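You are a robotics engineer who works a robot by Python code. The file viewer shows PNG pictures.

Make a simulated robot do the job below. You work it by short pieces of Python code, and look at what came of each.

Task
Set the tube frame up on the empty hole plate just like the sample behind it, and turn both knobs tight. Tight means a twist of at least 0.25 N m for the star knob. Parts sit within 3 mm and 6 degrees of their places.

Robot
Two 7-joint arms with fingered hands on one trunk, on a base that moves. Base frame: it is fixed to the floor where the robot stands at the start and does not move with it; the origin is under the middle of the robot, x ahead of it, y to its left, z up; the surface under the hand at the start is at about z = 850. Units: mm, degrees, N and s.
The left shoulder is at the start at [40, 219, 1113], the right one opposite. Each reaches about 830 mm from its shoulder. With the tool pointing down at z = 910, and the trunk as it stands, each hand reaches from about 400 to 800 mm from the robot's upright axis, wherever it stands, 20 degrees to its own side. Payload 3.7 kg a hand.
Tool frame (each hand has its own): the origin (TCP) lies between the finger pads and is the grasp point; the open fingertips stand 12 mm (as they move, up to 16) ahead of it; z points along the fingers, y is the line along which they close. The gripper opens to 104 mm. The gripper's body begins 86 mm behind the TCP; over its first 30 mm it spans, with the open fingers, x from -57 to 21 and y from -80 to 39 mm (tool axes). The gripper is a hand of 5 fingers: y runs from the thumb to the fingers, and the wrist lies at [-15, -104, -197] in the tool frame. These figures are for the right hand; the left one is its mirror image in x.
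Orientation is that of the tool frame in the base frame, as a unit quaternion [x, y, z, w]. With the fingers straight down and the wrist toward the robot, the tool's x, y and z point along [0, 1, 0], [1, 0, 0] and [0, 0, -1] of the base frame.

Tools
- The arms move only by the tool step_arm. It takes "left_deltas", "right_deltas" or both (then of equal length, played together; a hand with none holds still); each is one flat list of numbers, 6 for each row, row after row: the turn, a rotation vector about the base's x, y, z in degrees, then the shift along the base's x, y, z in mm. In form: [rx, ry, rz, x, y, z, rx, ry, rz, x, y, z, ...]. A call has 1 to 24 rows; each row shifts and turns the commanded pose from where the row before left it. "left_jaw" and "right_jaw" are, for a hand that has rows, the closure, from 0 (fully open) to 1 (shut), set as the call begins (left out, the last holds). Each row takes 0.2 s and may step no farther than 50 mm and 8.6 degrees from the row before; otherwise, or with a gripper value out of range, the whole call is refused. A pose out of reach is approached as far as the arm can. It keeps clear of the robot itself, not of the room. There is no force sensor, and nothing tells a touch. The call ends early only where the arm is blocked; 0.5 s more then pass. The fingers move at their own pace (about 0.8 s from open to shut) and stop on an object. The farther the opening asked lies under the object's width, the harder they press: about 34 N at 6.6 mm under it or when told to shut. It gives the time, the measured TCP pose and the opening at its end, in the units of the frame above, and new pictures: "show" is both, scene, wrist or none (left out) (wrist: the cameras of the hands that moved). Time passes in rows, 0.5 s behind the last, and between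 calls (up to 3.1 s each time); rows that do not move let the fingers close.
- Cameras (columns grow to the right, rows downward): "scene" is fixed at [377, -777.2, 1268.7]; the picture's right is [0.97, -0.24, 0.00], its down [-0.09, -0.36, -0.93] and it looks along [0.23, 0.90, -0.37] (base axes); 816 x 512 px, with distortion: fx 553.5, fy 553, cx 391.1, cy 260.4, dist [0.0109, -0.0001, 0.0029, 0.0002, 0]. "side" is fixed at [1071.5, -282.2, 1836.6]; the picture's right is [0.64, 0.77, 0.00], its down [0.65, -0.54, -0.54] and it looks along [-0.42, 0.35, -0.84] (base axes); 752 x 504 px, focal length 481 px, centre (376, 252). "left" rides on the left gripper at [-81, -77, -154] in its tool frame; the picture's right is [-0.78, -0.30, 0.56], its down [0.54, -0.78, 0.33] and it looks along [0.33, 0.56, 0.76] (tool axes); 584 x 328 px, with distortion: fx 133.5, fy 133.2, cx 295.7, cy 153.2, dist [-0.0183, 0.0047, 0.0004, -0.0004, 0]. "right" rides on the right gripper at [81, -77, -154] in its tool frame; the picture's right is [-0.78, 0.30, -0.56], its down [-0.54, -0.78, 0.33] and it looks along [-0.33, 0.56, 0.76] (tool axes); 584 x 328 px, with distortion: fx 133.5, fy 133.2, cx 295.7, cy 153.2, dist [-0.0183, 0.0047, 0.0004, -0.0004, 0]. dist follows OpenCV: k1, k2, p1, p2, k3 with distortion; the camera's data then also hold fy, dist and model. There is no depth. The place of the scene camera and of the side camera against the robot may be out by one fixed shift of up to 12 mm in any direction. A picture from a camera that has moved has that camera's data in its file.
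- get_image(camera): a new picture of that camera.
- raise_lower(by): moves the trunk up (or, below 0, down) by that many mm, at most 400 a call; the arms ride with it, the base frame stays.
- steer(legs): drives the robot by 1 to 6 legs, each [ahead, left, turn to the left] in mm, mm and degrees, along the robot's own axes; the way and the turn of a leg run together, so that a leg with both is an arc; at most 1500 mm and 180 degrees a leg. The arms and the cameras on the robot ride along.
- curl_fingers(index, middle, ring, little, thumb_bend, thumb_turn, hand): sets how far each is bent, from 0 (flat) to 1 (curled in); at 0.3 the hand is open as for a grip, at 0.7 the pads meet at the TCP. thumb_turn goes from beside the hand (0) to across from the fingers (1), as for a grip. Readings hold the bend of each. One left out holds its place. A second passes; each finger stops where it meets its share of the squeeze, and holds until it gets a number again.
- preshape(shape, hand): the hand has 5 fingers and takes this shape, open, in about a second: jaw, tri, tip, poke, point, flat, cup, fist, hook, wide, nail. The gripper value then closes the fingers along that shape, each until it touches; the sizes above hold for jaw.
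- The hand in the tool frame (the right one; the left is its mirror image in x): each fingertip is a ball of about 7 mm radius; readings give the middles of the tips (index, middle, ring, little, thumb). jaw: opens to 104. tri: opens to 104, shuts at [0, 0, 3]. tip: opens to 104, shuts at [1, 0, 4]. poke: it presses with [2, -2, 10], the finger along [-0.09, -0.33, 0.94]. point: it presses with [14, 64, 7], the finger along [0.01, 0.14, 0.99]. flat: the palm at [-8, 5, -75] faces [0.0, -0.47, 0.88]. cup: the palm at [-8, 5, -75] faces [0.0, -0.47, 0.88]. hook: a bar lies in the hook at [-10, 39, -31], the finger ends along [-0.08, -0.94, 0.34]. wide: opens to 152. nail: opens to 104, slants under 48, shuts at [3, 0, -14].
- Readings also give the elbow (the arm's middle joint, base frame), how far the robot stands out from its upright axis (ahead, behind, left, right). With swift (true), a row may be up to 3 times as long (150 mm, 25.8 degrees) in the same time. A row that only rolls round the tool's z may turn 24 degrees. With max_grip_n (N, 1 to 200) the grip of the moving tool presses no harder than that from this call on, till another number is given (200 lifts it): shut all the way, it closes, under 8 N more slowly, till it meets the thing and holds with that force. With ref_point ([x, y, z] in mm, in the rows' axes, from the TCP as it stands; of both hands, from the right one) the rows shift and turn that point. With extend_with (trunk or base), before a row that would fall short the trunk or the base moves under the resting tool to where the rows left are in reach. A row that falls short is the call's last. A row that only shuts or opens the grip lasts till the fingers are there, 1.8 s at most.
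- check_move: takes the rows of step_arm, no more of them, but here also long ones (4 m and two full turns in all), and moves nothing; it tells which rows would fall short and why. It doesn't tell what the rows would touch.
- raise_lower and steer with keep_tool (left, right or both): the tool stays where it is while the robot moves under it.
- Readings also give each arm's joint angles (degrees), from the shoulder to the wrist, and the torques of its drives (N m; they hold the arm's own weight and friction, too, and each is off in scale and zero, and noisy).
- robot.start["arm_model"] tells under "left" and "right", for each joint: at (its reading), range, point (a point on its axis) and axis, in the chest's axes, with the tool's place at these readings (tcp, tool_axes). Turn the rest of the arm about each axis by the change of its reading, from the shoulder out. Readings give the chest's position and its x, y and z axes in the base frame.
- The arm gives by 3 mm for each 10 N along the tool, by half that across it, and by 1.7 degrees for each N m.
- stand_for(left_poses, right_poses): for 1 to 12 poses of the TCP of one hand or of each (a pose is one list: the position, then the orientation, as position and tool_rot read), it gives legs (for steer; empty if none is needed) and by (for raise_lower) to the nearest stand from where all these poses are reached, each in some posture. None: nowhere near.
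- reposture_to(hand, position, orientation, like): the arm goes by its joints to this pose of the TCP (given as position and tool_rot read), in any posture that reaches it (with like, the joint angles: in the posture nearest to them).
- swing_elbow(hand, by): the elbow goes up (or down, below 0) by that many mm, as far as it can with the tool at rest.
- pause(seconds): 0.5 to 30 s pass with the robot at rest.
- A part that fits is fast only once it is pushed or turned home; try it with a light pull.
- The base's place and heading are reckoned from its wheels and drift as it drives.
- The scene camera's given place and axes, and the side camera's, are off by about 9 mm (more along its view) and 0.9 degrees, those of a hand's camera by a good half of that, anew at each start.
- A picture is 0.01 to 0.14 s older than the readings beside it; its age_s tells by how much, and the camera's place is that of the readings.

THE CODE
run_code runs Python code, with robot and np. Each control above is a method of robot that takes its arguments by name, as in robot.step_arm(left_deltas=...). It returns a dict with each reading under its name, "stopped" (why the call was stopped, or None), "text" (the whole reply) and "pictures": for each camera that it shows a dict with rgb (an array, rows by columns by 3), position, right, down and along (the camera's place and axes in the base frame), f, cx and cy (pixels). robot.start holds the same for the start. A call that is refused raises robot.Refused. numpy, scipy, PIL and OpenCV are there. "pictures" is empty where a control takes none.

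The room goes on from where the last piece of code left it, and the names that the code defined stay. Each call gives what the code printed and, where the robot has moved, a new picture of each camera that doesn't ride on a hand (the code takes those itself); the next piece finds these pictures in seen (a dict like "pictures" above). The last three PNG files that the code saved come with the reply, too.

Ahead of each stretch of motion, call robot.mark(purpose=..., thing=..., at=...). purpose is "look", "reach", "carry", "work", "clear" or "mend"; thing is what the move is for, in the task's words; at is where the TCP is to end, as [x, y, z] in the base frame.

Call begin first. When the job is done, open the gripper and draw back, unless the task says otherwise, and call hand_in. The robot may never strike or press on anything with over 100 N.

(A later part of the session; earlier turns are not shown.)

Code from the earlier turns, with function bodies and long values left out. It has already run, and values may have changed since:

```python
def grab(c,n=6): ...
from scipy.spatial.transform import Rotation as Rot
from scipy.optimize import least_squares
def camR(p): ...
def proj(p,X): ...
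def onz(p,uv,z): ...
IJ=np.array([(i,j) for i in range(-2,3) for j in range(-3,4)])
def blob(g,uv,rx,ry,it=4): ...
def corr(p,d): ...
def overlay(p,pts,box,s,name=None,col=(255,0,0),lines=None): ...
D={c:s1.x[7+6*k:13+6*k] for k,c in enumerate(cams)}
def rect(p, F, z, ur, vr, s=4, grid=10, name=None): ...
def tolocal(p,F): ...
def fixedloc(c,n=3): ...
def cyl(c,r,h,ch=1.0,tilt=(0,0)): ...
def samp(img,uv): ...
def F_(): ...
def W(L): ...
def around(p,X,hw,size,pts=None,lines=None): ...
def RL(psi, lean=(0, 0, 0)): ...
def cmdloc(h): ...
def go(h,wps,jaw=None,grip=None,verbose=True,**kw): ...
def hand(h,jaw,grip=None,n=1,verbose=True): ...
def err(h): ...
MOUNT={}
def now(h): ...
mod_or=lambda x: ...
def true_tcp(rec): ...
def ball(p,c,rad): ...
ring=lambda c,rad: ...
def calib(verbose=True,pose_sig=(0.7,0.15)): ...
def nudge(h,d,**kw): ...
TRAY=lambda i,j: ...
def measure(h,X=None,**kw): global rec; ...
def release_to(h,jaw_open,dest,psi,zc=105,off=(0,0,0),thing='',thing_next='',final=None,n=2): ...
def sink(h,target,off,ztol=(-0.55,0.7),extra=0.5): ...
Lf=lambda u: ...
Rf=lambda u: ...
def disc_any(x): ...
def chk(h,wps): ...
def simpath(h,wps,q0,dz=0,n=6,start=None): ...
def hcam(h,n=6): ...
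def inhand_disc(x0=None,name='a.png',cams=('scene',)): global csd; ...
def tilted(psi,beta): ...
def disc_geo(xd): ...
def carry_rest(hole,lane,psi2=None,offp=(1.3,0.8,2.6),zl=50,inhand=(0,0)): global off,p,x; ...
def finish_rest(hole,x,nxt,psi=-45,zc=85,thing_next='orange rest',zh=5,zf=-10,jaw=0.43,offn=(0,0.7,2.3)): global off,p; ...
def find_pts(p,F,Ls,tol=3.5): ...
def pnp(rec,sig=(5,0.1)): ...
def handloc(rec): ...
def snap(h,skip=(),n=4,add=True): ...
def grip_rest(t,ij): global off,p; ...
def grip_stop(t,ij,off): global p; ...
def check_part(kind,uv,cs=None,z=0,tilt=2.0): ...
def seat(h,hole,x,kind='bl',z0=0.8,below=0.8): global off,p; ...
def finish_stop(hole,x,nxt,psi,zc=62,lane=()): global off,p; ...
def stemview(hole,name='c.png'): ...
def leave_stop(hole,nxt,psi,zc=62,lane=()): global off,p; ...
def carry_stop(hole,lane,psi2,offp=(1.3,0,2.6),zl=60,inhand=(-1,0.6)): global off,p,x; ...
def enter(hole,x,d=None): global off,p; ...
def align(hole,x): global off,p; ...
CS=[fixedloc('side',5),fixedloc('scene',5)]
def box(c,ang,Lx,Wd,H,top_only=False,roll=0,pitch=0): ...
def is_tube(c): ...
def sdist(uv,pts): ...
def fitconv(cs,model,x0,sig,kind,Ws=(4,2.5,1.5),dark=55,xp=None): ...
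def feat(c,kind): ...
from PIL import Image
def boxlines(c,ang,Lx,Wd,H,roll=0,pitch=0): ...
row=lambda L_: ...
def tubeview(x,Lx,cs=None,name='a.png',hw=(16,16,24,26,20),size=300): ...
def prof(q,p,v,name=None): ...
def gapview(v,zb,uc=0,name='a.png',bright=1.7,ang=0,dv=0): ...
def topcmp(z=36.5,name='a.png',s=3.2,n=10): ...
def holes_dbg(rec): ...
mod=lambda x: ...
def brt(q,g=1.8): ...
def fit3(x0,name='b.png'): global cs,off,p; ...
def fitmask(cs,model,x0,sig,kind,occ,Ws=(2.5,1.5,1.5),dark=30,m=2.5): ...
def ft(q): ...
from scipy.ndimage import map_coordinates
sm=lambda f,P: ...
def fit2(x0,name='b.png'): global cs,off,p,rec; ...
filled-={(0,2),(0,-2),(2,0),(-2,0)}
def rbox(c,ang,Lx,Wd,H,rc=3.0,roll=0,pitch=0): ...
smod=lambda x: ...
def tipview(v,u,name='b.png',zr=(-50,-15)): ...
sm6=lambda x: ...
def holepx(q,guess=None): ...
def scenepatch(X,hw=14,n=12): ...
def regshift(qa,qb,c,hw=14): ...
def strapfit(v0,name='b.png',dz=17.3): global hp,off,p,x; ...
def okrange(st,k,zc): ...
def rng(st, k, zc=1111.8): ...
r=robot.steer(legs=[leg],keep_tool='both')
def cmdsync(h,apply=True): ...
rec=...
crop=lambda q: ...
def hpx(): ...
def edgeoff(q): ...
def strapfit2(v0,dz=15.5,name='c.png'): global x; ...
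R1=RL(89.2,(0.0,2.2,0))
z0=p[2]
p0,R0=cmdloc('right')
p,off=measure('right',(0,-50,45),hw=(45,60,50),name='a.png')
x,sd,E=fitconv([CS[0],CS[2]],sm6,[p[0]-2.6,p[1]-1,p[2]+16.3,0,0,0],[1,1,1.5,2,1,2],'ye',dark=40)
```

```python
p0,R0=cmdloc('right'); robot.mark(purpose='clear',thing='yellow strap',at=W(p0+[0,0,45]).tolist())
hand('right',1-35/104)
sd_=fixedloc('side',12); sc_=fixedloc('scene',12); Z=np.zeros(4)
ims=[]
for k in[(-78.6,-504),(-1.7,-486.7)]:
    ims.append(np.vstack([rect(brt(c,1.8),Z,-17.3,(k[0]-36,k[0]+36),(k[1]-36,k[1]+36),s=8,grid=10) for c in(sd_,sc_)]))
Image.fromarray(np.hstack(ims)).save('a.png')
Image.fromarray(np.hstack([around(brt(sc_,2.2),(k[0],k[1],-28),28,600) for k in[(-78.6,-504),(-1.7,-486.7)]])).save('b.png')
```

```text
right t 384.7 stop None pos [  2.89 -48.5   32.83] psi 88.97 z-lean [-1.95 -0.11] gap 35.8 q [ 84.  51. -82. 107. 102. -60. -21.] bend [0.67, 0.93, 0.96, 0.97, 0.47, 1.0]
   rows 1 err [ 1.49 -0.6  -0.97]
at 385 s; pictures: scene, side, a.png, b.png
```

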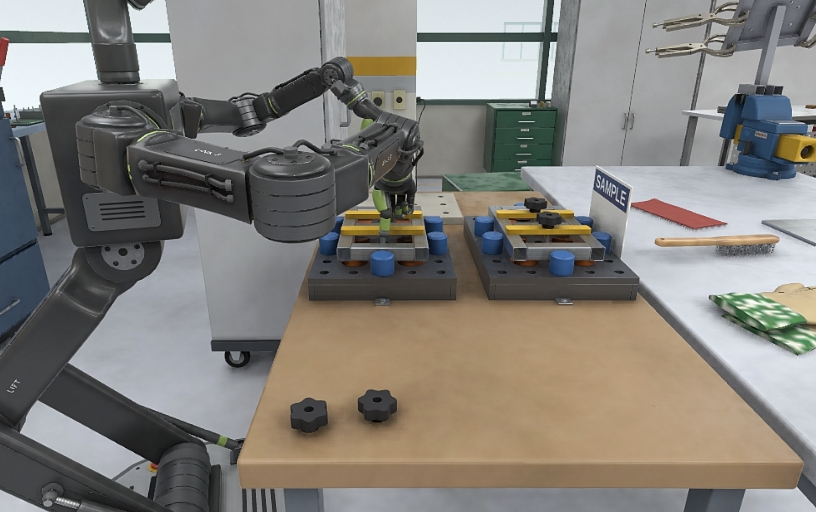

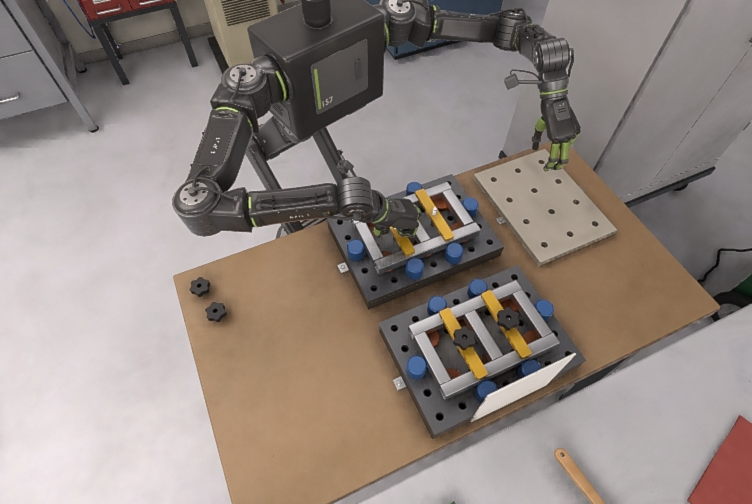

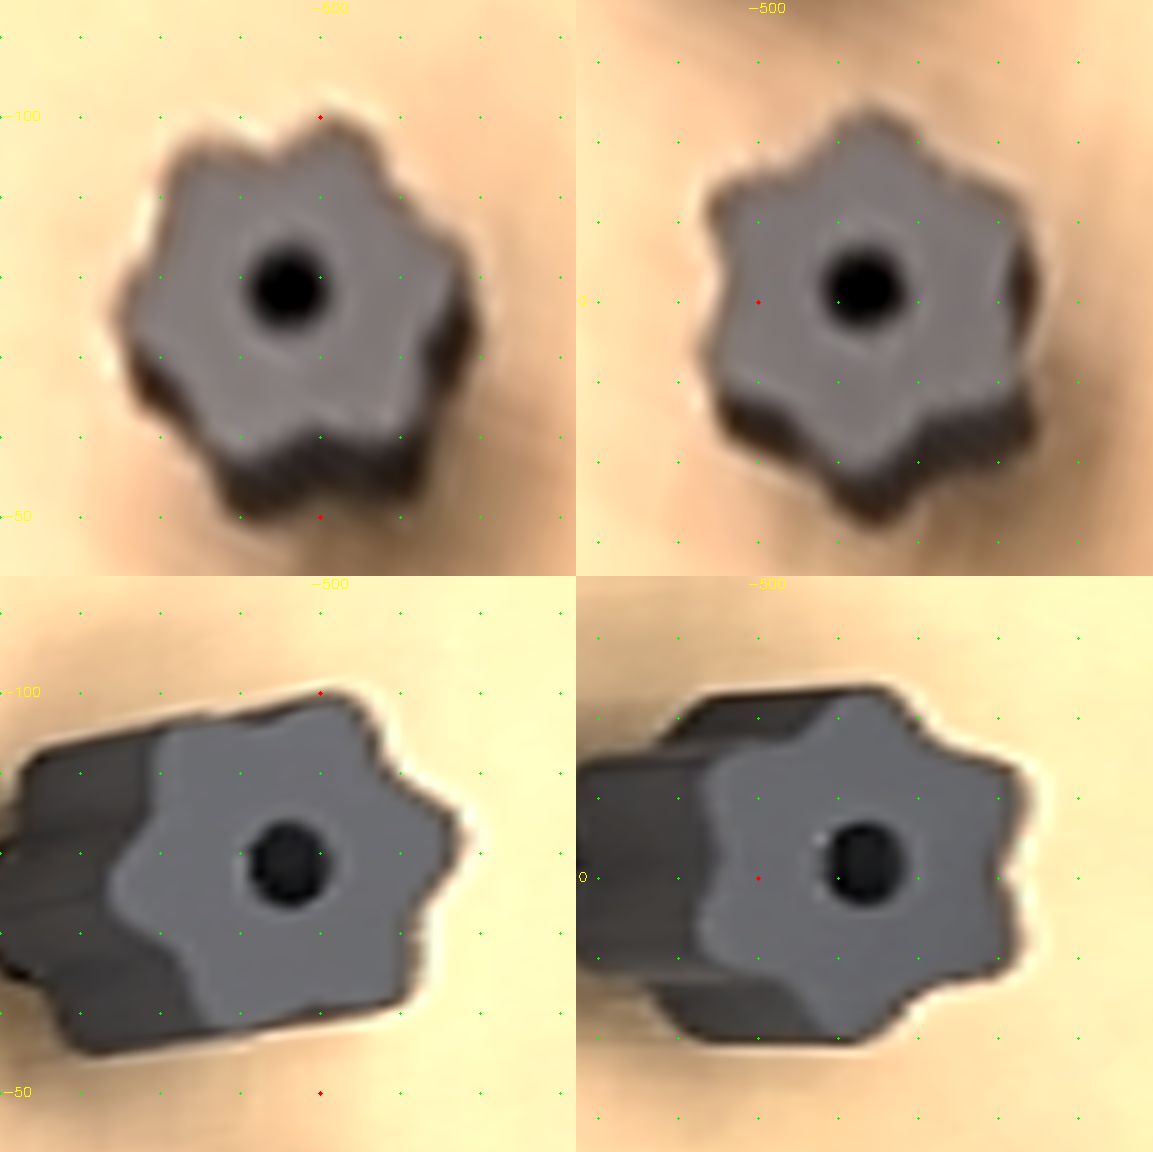

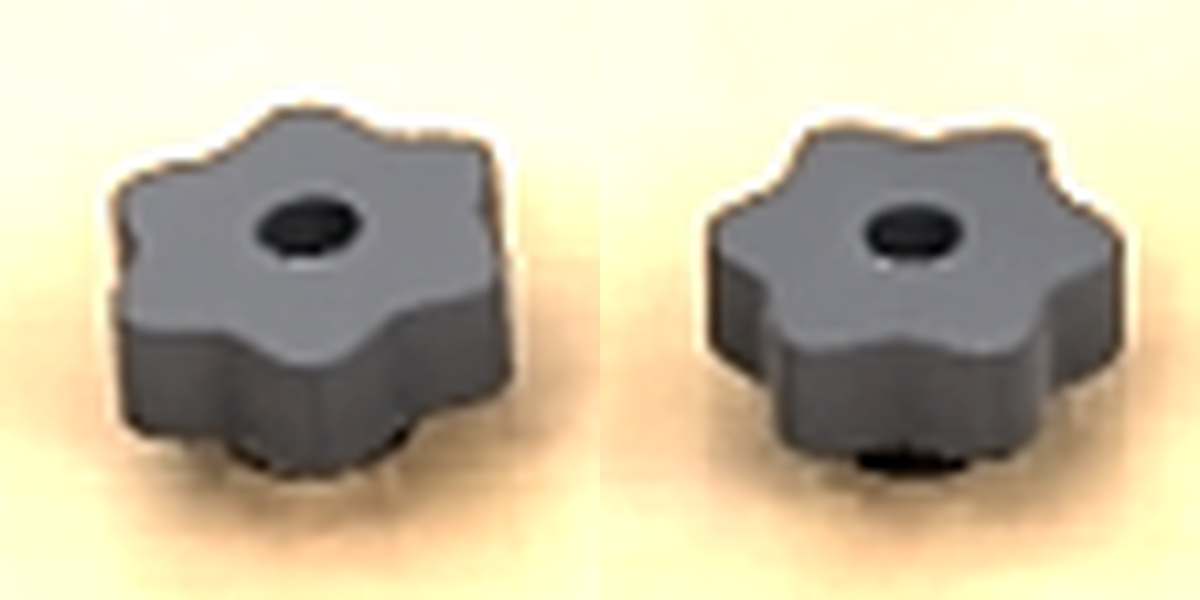

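```python
K={'k2':np.array([-1.7,-486.8,87.7]),'k1':np.array([-78.6,-504.0,69.6])}
k=K['k2']; p0,R0=cmdloc('right'); R1=RL(k[2])
robot.mark(purpose='reach',thing='star knob',at=W((k[0],k[1],-21)).tolist())
g=np.array([k[0],k[1],0])+1.5*R1[:,1]; d=g-[0.6,-1.6,0]
go('right',[(p0+[1,0,46],R0),((0,-190,75),R1),((d[0],d[1],32),R1)],v0=6,acc=12,vmax=48,vend=8,blend=18)
r=robot.preshape(shape='tri',hand='right')
go('right',[((d[0],d[1],2),R1)],jaw=1-56/104,v0=6,acc=5,vmax=9,vend=4); print(r['right_fingertips'])
p,off=measure('right',(k[0],k[1],-20),hw=(35,50,35),name='a.png')
topcmp(46.8,name='b.png')
```

```text
right t 388.5 stop None pos [  -2.77 -483.5    31.33] psi 87.57 z-lean [ 0.02 -0.23] gap 35.8 q [ 76.  94. -76.  78. 128. -89. -89.] bend [0.67, 0.93, 0.95, 0.97, 0.47, 1.0]
   rows 13 err [-0.53  0.2  -0.67]
right t 390.8 stop None pos [  -2.81 -484.13    1.33] psi 87.57 z-lean [ 0.02 -0.23] gap 52.3 q [ 73.  94. -79.  78. 129. -85. -93.] bend [0.49, 0.5, 0.96, 0.97, 0.49, 1.0]
   rows 4 err [-0.57 -0.43 -0.67]
[[8.0, 34.4, 4.4], [-8.9, 34.0, 4.0], [-24.7, -6.8, -57.7], [-36.1, -8.8, -63.0], [0.4, -31.6, 2.3]]
  true [  -2.71 -485.79    2.14] off [-0.47 -2.09  0.14] holes 1
at 391 s; pictures: scene, side, a.png, b.png
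```

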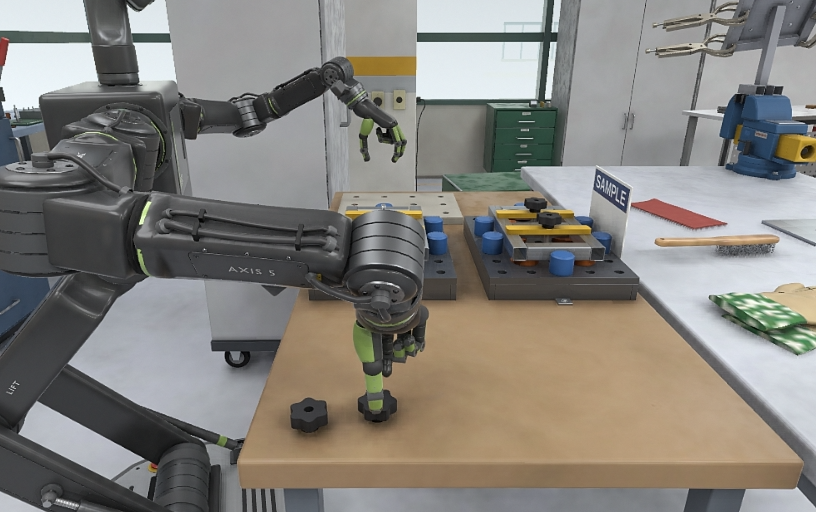

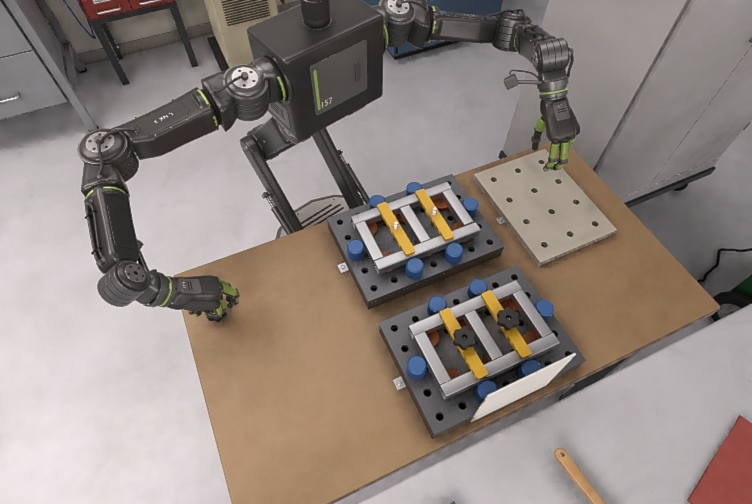

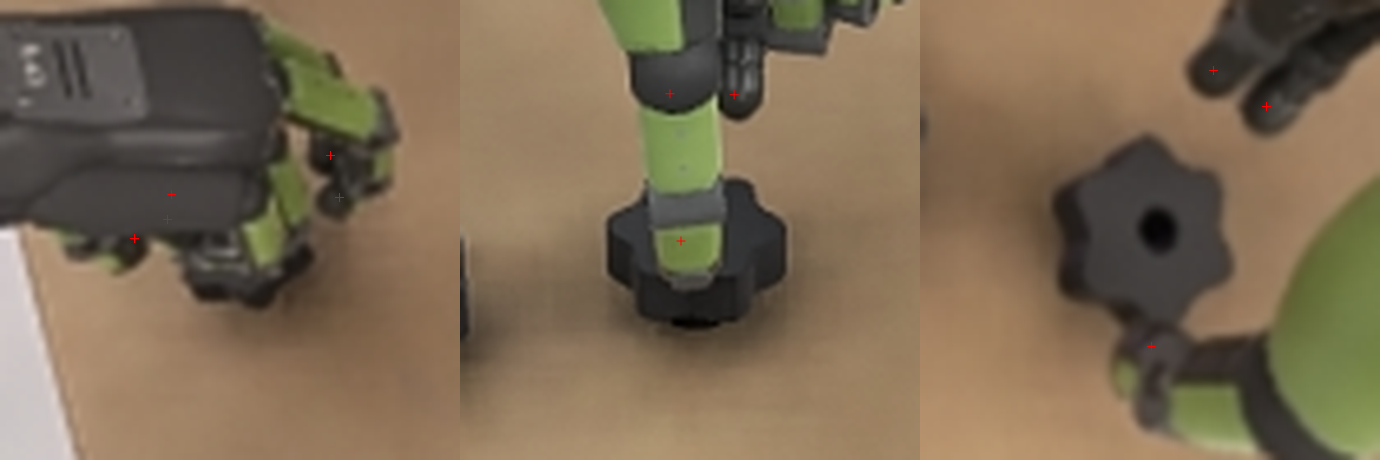

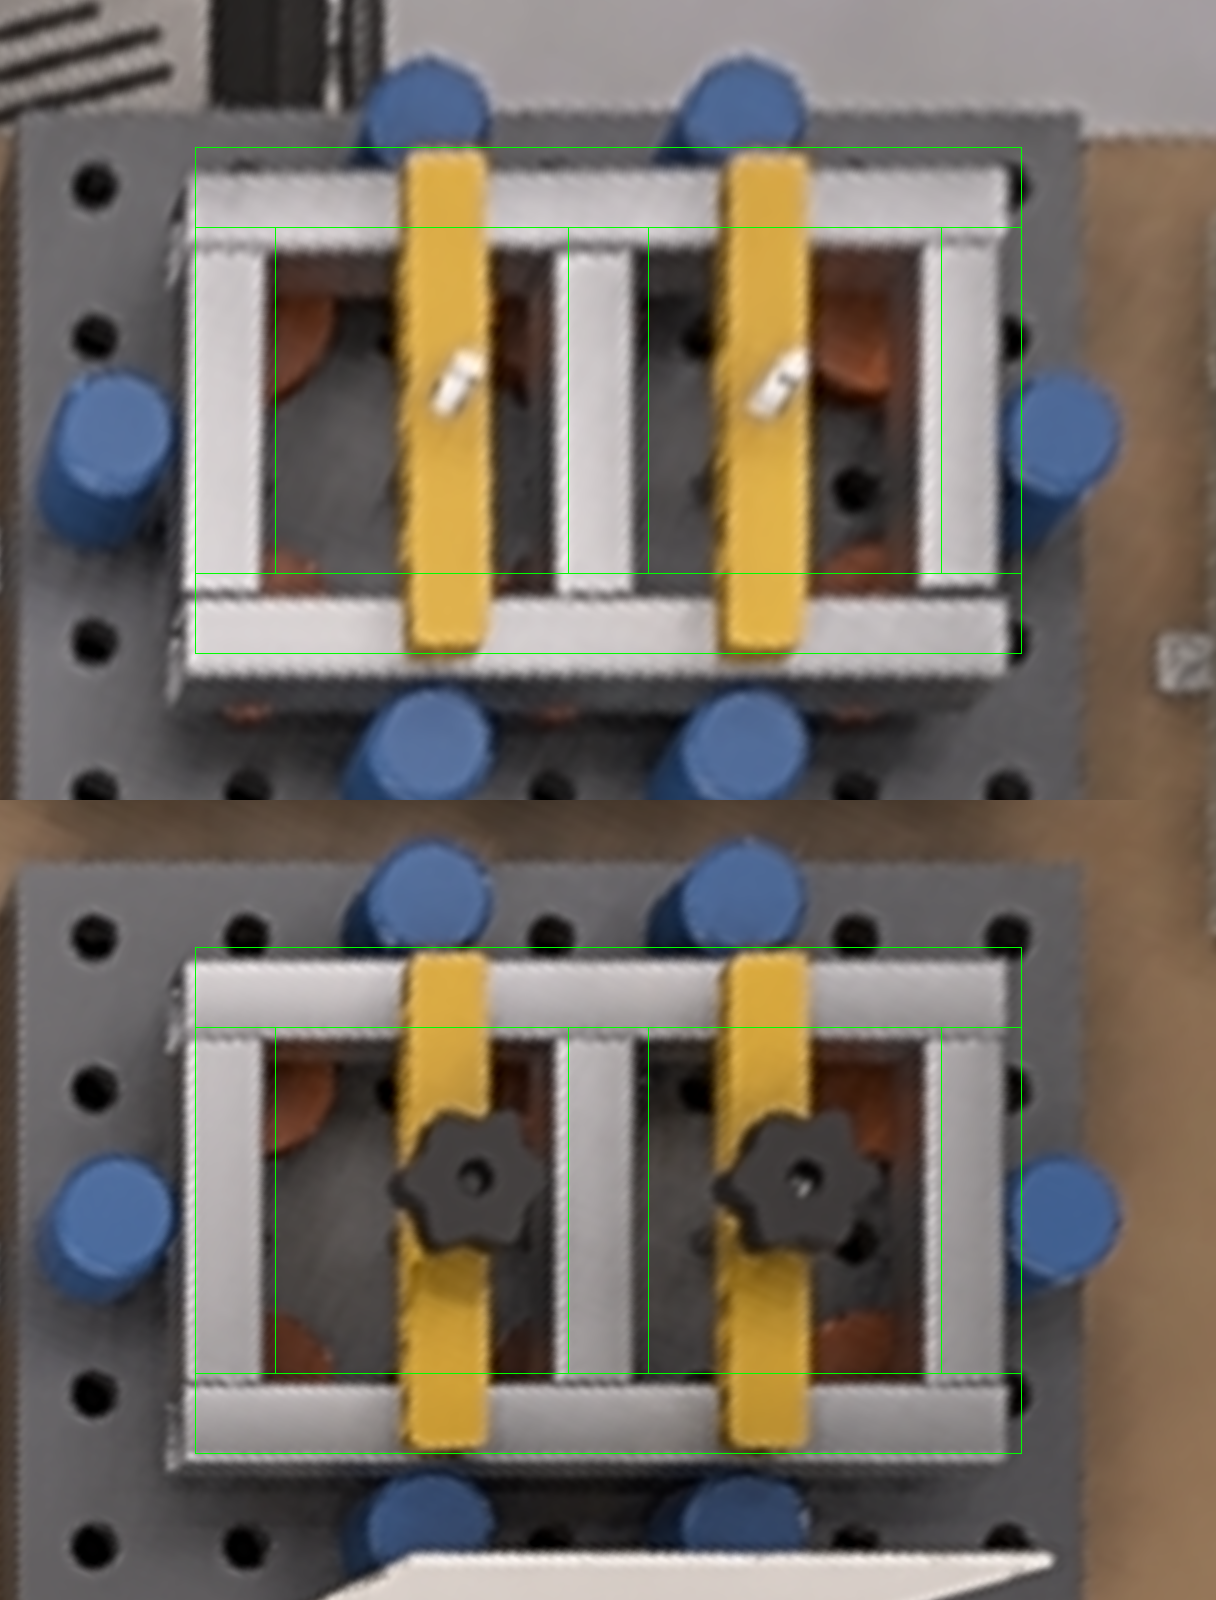

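```python
def star(c,th0,z=0,n=72,tilt=(0,0)):
    a=np.linspace(0,2*np.pi,n+1); rr=20.2+2.3*np.cos(6*(a-np.radians(th0)))
    return Rot.from_rotvec(np.radians([tilt[0],tilt[1],0])).apply(np.c_[rr*np.cos(a),rr*np.sin(a),np.full(n+1,float(z))])+np.array(c,float)
def bore(q,c,rx=4.3,ry=5.0):
    g=q['rgb'].astype(float).mean(2); return blob(g*1.5,proj(q,c)[0],rx,ry)
hc=CS[2]; hp=bore(hc,(k[0],k[1],-17.3)); hh=onz(hc,hp[None],-17.3)[0]; Rt=true_tcp(rec)[1]; it=Rt.T@(hh-p); print(hh,it)
Image.fromarray(around(brt(hc,2),hh,24,500,None,[star(hh,k[2]+30),star(hh,k[2]+30,-14.5)])).save('b.png')
dl=Rt@np.r_[it[:2]-[-0.3,-1.5],0]; p0,R0=cmdloc('right'); dz=-21.3-p[2]
go('right',[(p0+[dl[0],dl[1],-5],R0),(p0+[dl[0],dl[1],dz],R0)],v0=4,acc=4,vend=3,vmax=8,blend=3)
hand('right',1.0,grip=12,n=4); print(r['right_fingertips'])
p,off=measure('right',(k[0],k[1],-20),hw=(35,40,35),name='a.png')
hc=CS[2]; hk0=bore(hc,(k[0],k[1],-17.3),4.8,5.5); hh=onz(hc,hk0[None],-17.3)[0]; Rt=true_tcp(rec)[1]; print(hk0,hh,'in tool',Rt.T@(hh-p))
```

```text
[  -3.18 -486.42  -17.3 ] [ 0.44 -0.55 19.44]
right t 391.9 stop None pos [  -3.21 -482.17  -21.47] psi 87.46 z-lean [ 0.02 -0.23] gap 55.2 q [ 71.  94. -82.  78. 131. -81. -95.] bend [0.49, 0.48, 0.95, 0.96, 0.49, 1.0]
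   rows 4 err [-0.27  0.56 -0.03]
right t 393.9 stop None pos [  -3.14 -482.05  -21.47] psi 87.57 z-lean [ 0.02 -0.23] gap 34.4 q [ 71.  94. -82.  78. 131. -81. -95.] bend [0.57, 0.57, 1.0, 1.0, 0.56, 1.0]
   rows 4 err [-0.2   0.68 -0.03]
[[8.9, 23.7, 3.9], [-8.6, 24.2, 4.5], [-24.9, -7.0, -63.6], [-36.3, -6.8, -69.0], [-0.3, -28.2, 2.7]]
  true [  -2.13 -484.43  -21.23] off [ 0.81 -1.7   0.21] holes 1
[298.43 178.02] [  -0.93 -484.56  -17.3 ] in tool [-1.21 -0.09 -3.93]
at 394 s; pictures: scene, side, b.png, a.png
```

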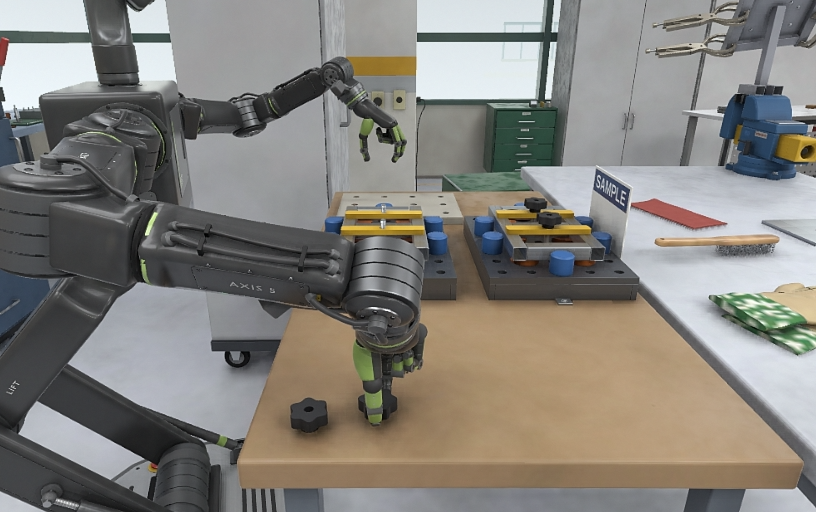

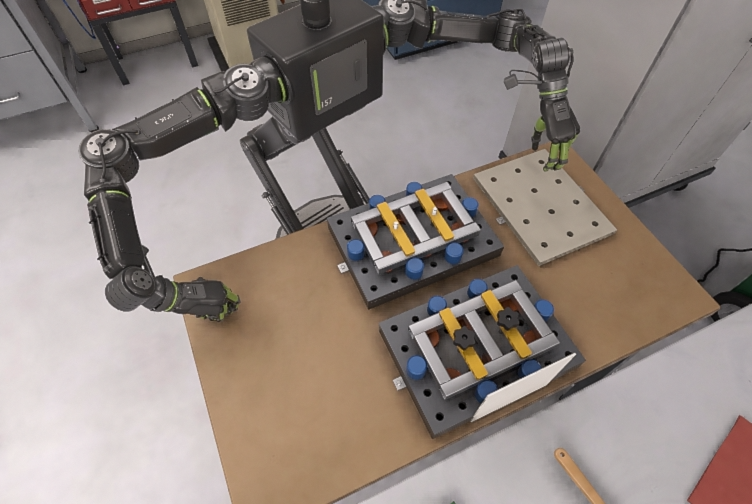

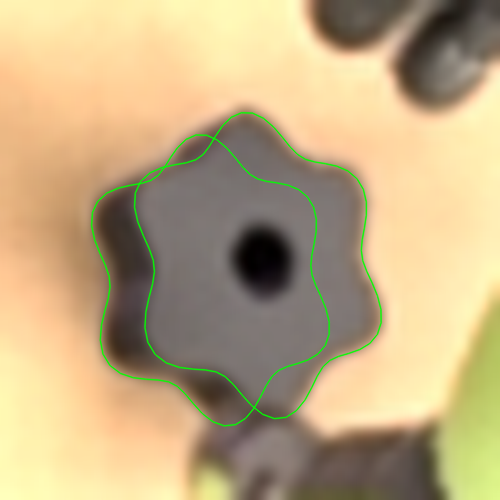

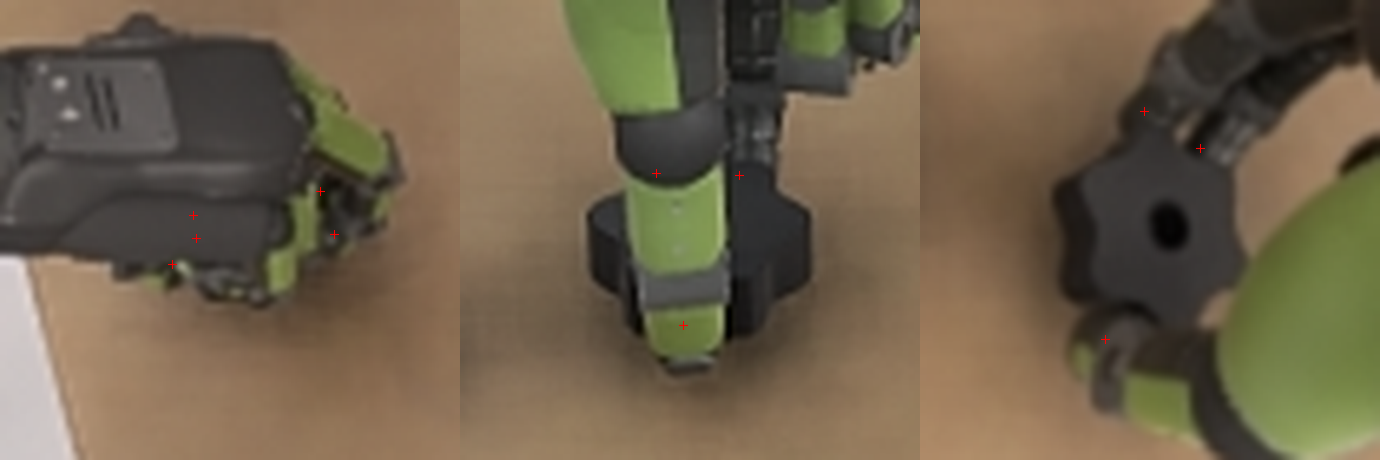

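```python
robot.mark(purpose='carry',thing='star knob',at=W((0,50,84)).tolist())
p0,R0=cmdloc('right'); R1=RL(160); inh=np.array([-0.9,-0.7,0]); d=np.array([0,50,87.5])-R1@inh-[0.6,-1.2,-0.7]
wps=[((p0[0],p0[1]+8,25),R0),((5,-210,92),RL(100)),((d[0],d[1]-20,100),RL(155)),(d,R1)]
simpath('right',wps+[(d,RL(a)) for a in(100,40,-20,-80)],r['right_joint angles'])
go('right',wps,v0=3,acc=6,vmax=36,vend=2.5,blend=25); print(r['right_fingertips'])
p,off=measure('right',(0,50,75),hw=(35,35,40),name='a.png'); holes_dbg(rec)
hc=CS[2]; hk=bore(hc,p+[0,0,4],4.8,5.5); print(hk-hk0,onz(hc,hk[None],p[2]+3.93))
```

```text
[  -3. -475.   25.] q [ 70.  94. -72.  80. 129. -87. -89.] emax 0.0 min margin 28 elbow [-285. -564.  231.]
[   5 -210   92] q [ 76.  69. -61. 103. 118. -84. -50.] emax 0.0 min margin 30 elbow [-166. -503.  202.]
[ -2.  31. 100.] q [  91.   17.  -76.   65.  123. -101.  -84.] emax 0.0 min margin 13 elbow [ -47. -246.  233.]
[-2. 51. 88.] q [  91.   12.  -79.   59.  123. -103.  -90.] emax 0.0 min margin 12 elbow [ -49. -218.  235.]
[-2. 51. 88.] q [ 86.  30. -73.  93. 101. -71. -24.] emax 0.0 min margin 18 elbow [ -54. -320.  208.]
[-2. 51. 88.] q [ 94.  30. -83. 112.  65. -77.  59.] emax 0.0 min margin 32 elbow [ -54. -318.  248.]
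[-2. 51. 88.] q [ 115.    9. -106.  100.   81.  -95.  122.] emax 0.0 min margin 19 elbow [ -76. -213.  350.]
[-2. 51. 88.] q [ 117.   -8. -120.   68.  116. -107.  158.] emax 0.0 min margin 7 elbow [-109. -123.  359.]
right t 399.4 stop None pos [-1.81 52.08 88.13] psi 159.80 z-lean [ 0.32 -0.02] gap 35.1 q [  89.   12.  -74.   62.  119. -104.  -87.] bend [0.58, 0.57, 1.0, 1.0, 0.55, 1.0]
   rows 22 err [-0.25  1.49 -0.07]
[[9.3, 23.1, 4.2], [-8.6, 24.2, 4.5], [-25.0, -4.5, -65.1], [-36.5, -6.1, -70.7], [-0.3, -28.2, 2.7]]
  true [-1.45 50.79 87.9 ] off [ 0.12  0.2  -0.3 ] holes 0
[] []
[0.24 0.35] [[-0.5  52.42 91.83]]
at 399 s; pictures: scene, side, a.png
```

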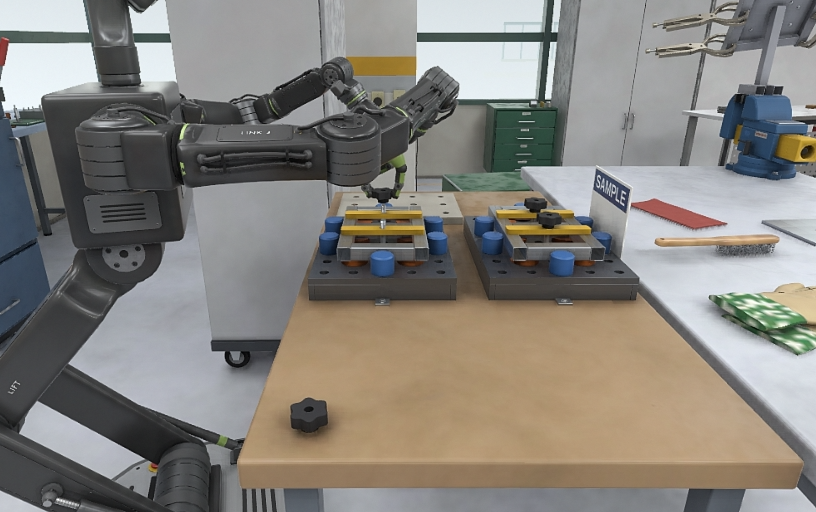

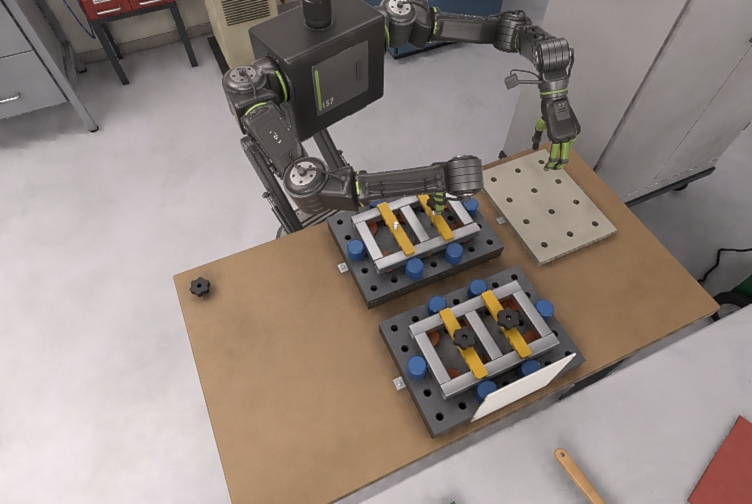

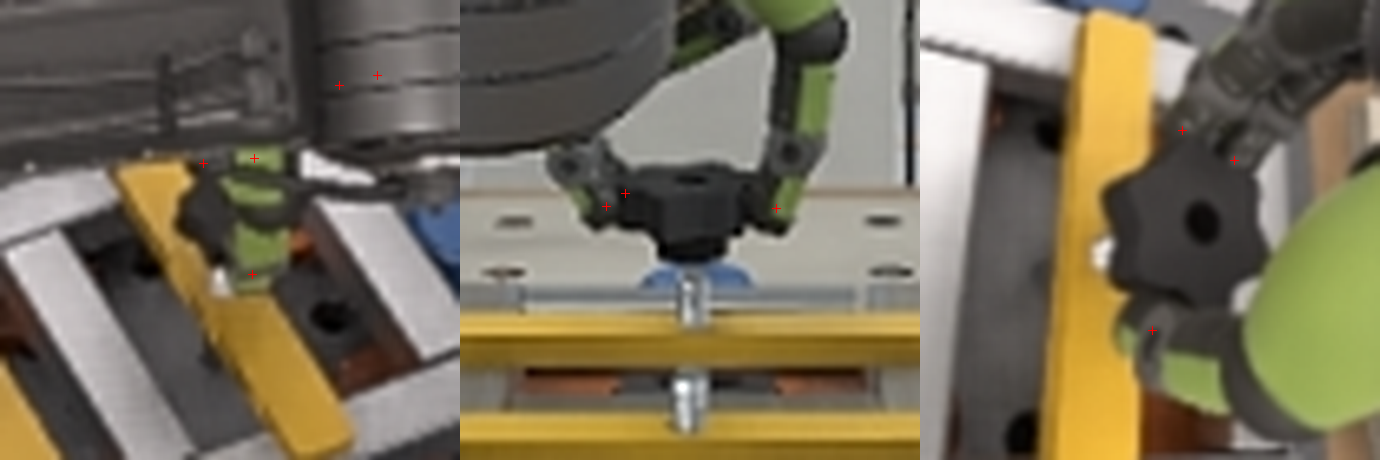

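```python
qR=hcam('right',8); qLc=hcam('left',8)
hs=[ring((i*50,j*50,0),8) for i,j in IJ if (i,j) not in filled and not(i==0 and abs(j)==1)]+[ring((0,-50,64),5),ring((0,50,64),5)]
def ov(q,bx,s):
    return overlay(brt(q,1.5),[],bx,s,lines=[proj(q,l) for l in hs if ((l-q['position'])@q['along']).min()>30])
Image.fromarray(ov(qR,(0,0,420,328),3.5)).save('a.png')
c=proj(qLc,(0,50,70))[0]; print(c)
Image.fromarray(ov(qLc,(330,0,584,200),5)).save('b.png')
```

```text
[508.4   21.18]
at 399 s; pictures: a.png, b.png
```

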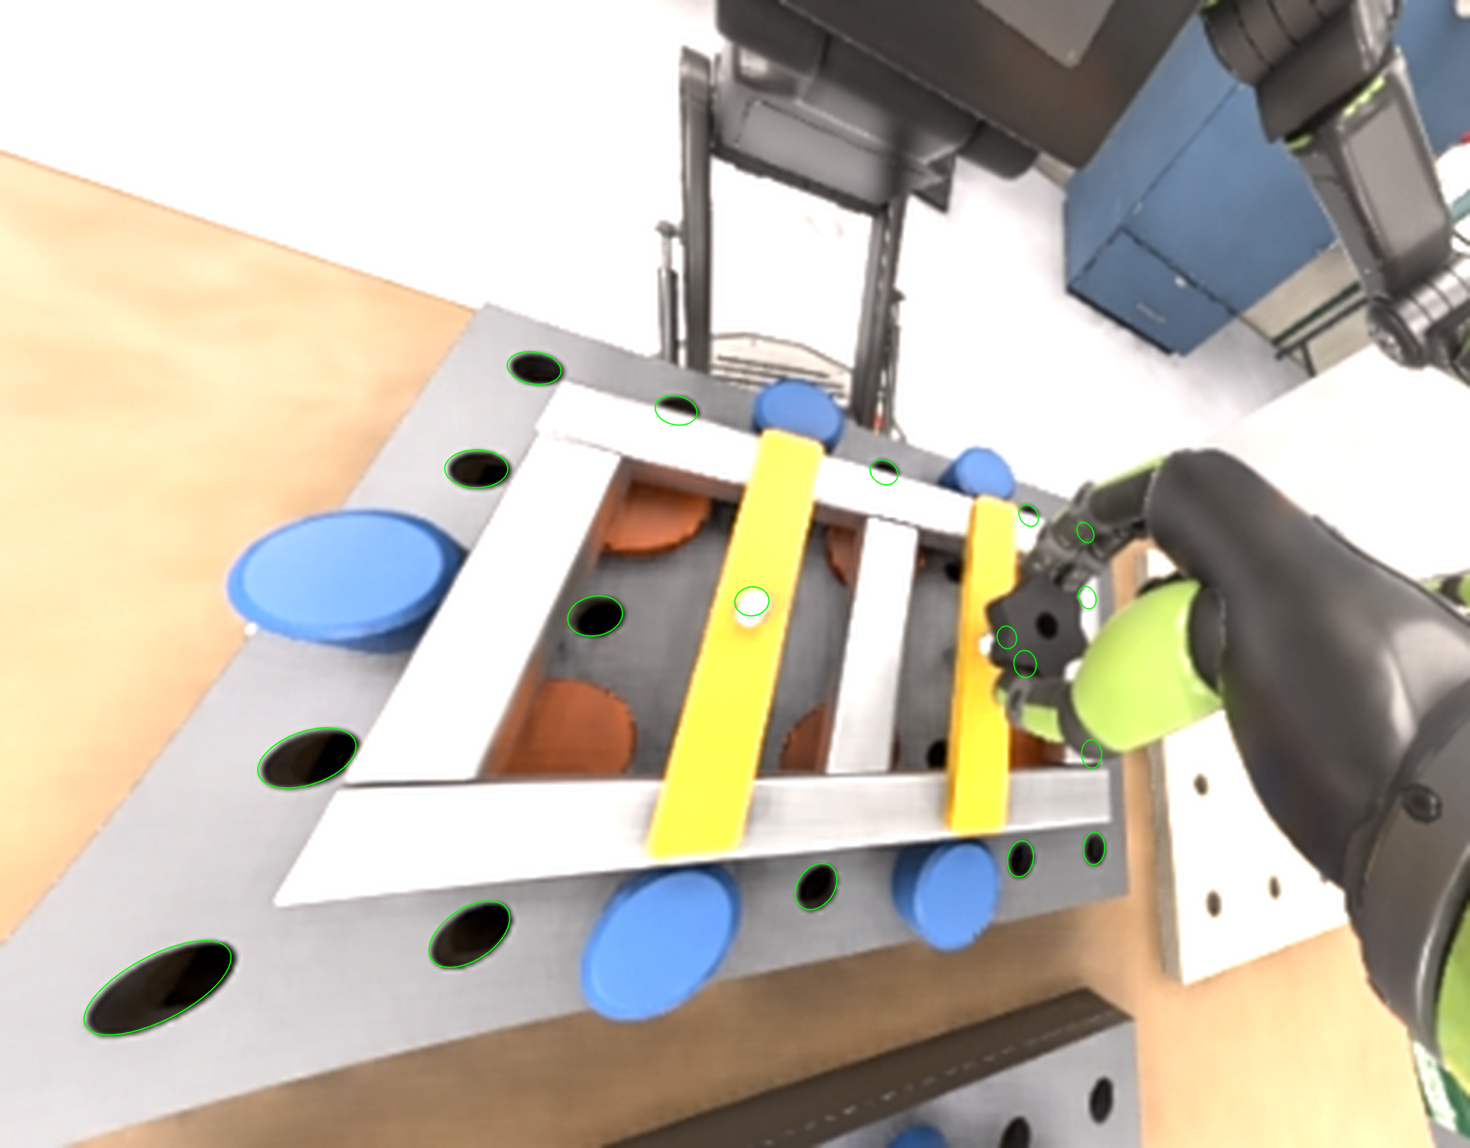

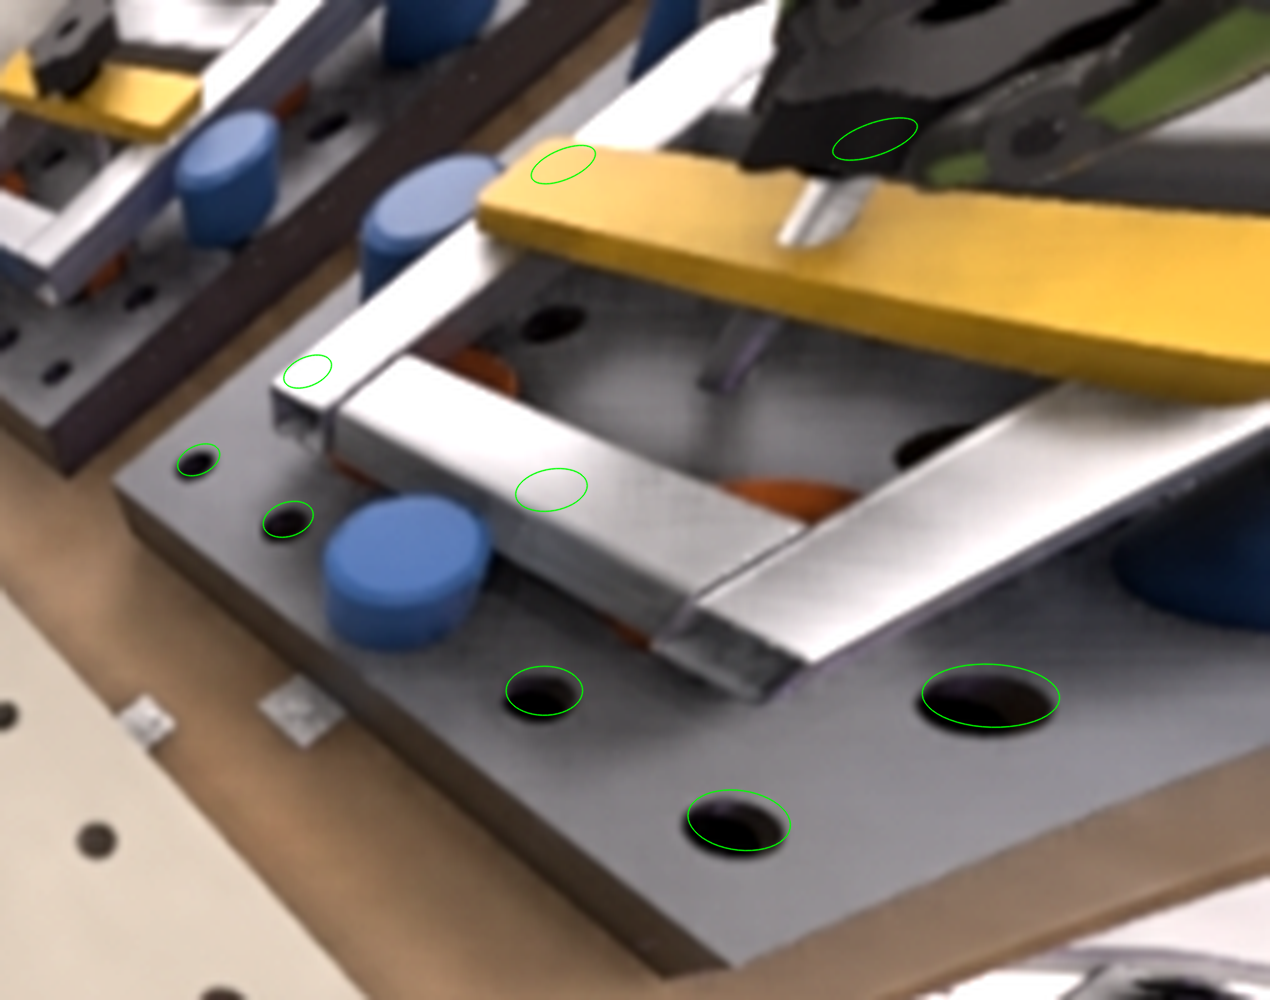

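```python
FREE=[(i,j) for i,j in IJ if (i,j) not in filled and not(i==0 and abs(j)==1)]+[(1,1),(1,-1),(-1,1),(-1,-1)]
OCC=[box((67.5,0,37),90,258,25,25),box((-67.5,0,37),90,258,25,25),box((0,116.3,37),0,108,25,25),box((0,-116.3,37),0,108,25,25),box((0,0,37),0,108,25,25),box((0,50,47),0,153,24,10),box((0,-50,47),0,153,24,10)]+[cyl((u,v,0),19.3,32.5) for u,v in[(100,50),(100,-50),(-100,50),(-100,-50),(0,150),(0,-150)]]
def rimpts(q):
    g=q['rgb'].astype(float); G=g.mean(2); out=[]; a=np.linspace(0,2*np.pi,20,endpoint=False); e=np.c_[np.cos(a),np.sin(a),0*a]
    oc=[proj(q,O) for O in OCC if ((O-q['position'])@q['along']).min()>20]
    for i,j in FREE:
        c=np.array([i*50,j*50,0.])
        if (c-q['position'])@q['along']<60: continue
        P=proj(q,c+8*e); cen=P.mean(0); T=np.roll(P,-1,0)-np.roll(P,1,0); N=np.c_[T[:,1],-T[:,0]]; N/=np.linalg.norm(N,axis=1)[:,None]; N*=np.sign(((P-cen)*N).sum(1))[:,None]
        if P.min()<6 or P[:,0].max()>577 or P[:,1].max()>321 or np.linalg.norm(P-cen,axis=1).min()<2.4: continue
        ok=np.ones(len(P),bool)
        for O in oc: ok&=sdist(O,P)>3.0
        d=np.arange(-2.2,2.21,0.2); got=[]
        for k_ in np.where(ok)[0]:
            f=map_coordinates(G,(P[k_]+d[:,None]*N[k_])[:,::-1].T,order=1); lo,hi=f[:2].mean(),f[-2:].mean()
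            co=samp(g,(P[k_]+2.2*N[k_])[None,None])[0,0]
            if hi<45 or lo>0.55*hi or np.ptp(co)>0.2*hi: continue
            s_=d[-1]+0.1-0.2*np.clip((f-lo)/(hi-lo),0,1).sum(); got.append((c+8*e[k_],c,P[k_]+s_*N[k_],N[k_]))
        if len(got)>=7: out+=got
    return out
def hloc(h,n=6,verbose=True):
    p_=grab(h,n); e=np.zeros(6); F=F_(); dr=0
    for it in range(3):
        q=tolocal(corr(p_,D[h]+e),F); o=rimpts(q)
        if len(o)<14: break
        X=np.array([a[0] for a in o]); U=np.array([a[2] for a in o]); N=np.array([a[3] for a in o])
        s=least_squares(lambda v:np.r_[(((proj(tolocal(corr(p_,D[h]+v[:6]),F),X)-U)*N).sum(1)+v[6])/0.4,v[:6]/np.repeat((1.5,0.12),3),v[6]/0.3],np.r_[e,dr],loss='soft_l1',f_scale=1.0); e=s.x[:6]; dr=s.x[6]
    q=tolocal(corr(p_,D[h]+e),F)
    Rn=camR(q); Rg=Rot.from_rotvec(np.radians(D[h][3:])).as_matrix().T@Rn; pg=q['position']-Rg.T@D[h][:3]
    Rt=(MOUNT[h][1].T@Rg).T; m=np.array([-81,-77,-154.]) if h=='left' else np.array([81,-77,-154.]); pt=pg-Rt@m
    if verbose: print('  %s rim pts'%h,len(o),'holes',len({tuple(a[1]) for a in o}),'true',pt,'off',pt-cmdloc(h)[0],'lean',np.degrees(Rt[:2,2]))
    return q,pt,Rt
qR,p,Rt=hloc('right',10); qLc,_,_=hloc('left',10)
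hk=bore(qR,p+[0,0,4],4.8,5.5); kt=onz(qR,hk[None],p[2]+3.8)[0]; print('bore top',kt,'in tool',Rt.T@(kt-p))
sc_=brt(fixedloc('scene',12),1.8)
def knoblines(kt,th,tilt=(0,0)):
    n=Rot.from_rotvec(np.radians([tilt[0],tilt[1],0])).apply([0,0,1])
    return [star(kt,th,0,tilt=tilt),star(kt,th,-14.5,tilt=tilt),ring(kt,5.2),ring(kt-23.5*n,10.5)]
ls=knoblines(kt,190)+[ring((0,50,64),5)]
row=lambda L_:np.hstack([around(sc_,(0,50,74),18,480,None,L_),around(brt(qR,2),kt,26,480,None,L_),around(brt(qLc,2.2),(0,50,68),34,480,None,L_)])
Image.fromarray(np.vstack([row(None),row(ls)])).save('a.png')
```

```text
right rim pts 153 holes 9 true [-2.12 49.75 87.86] off [-0.55 -0.85 -0.34] lean [ 0.29 -0.09]
  left rim pts 107 holes 6 true [ -9.94 344.39  99.69] off [ 0.03 -0.24 -0.2 ] lean [ 0.17 -0.04]
bore top [-1.2  51.46 91.66] in tool [-1.93 -0.29 -3.8 ]
at 399 s; pictures: a.png
```

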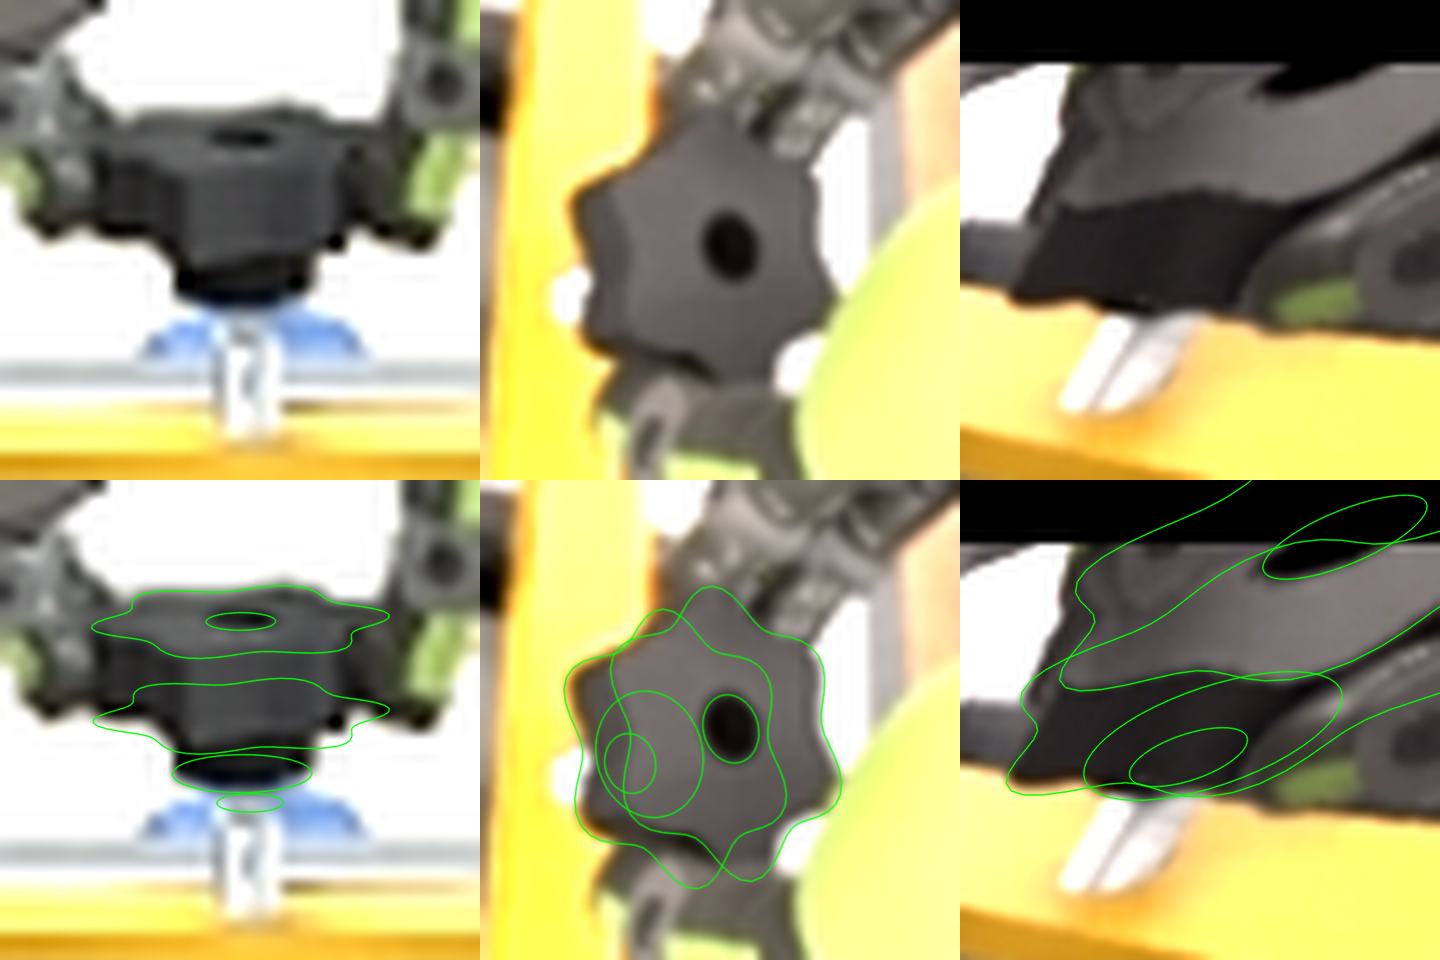

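```python
def kview(v0,th=None,dz=4.1,name='a.png',left=True):
    global qR,p,Rt,kt,qLc,scq
    qR,p,Rt=hloc('right',8)
    hk=bore(qR,p+Rt@[-1.5,-0.5,-dz],4.8,5.5); kt=onz(qR,hk[None],p[2]+dz)[0]; print('  bore px',hk-hk0,'top',kt,'in tool',Rt.T@(kt-p))
    if name is None: return
    qLc=hloc('left',8,False)[0]; scq=fixedloc('scene',10)
    th=np.degrees(np.arctan2(Rt[1,1],Rt[0,1]))+30 if th is None else th
    ls=knoblines(kt,th)+[ring((0,v0,64),5),ring((0,v0,47),5)]
    row=lambda L_:np.hstack([around(brt(scq,1.7),(0,v0,kt[2]-17),18,440,None,L_),around(brt(qR,2),kt,26,440,None,L_),around(brt(qLc,2.2),(0,v0,kt[2]-18),34,440,None,L_)])
    Image.fromarray(np.vstack([row(None),row(ls)])).save(name)
nudge('right',(1.1,-1.2,-3.2),vend=1.5,acc=1.5)
kview(50)
```

```text
right t 400.2 stop None pos [-0.05 48.82 84.33] psi 159.80 z-lean [ 0.24 -0.09] gap 35.1 q [  89.   12.  -74.   61.  119. -104.  -88.] bend [0.58, 0.57, 1.0, 1.0, 0.55, 1.0]
   rows 2 err [ 0.42 -0.58 -0.67]
  right rim pts 152 holes 9 true [ 0.   48.09 84.09] off [ 0.47 -1.3  -0.91] lean [ 0.28 -0.13]
  bore px [0.22 0.33] top [ 0.96 49.58 88.19] in tool [-1.72 -0.41 -4.1 ]
at 400 s; pictures: scene, side, a.png
```

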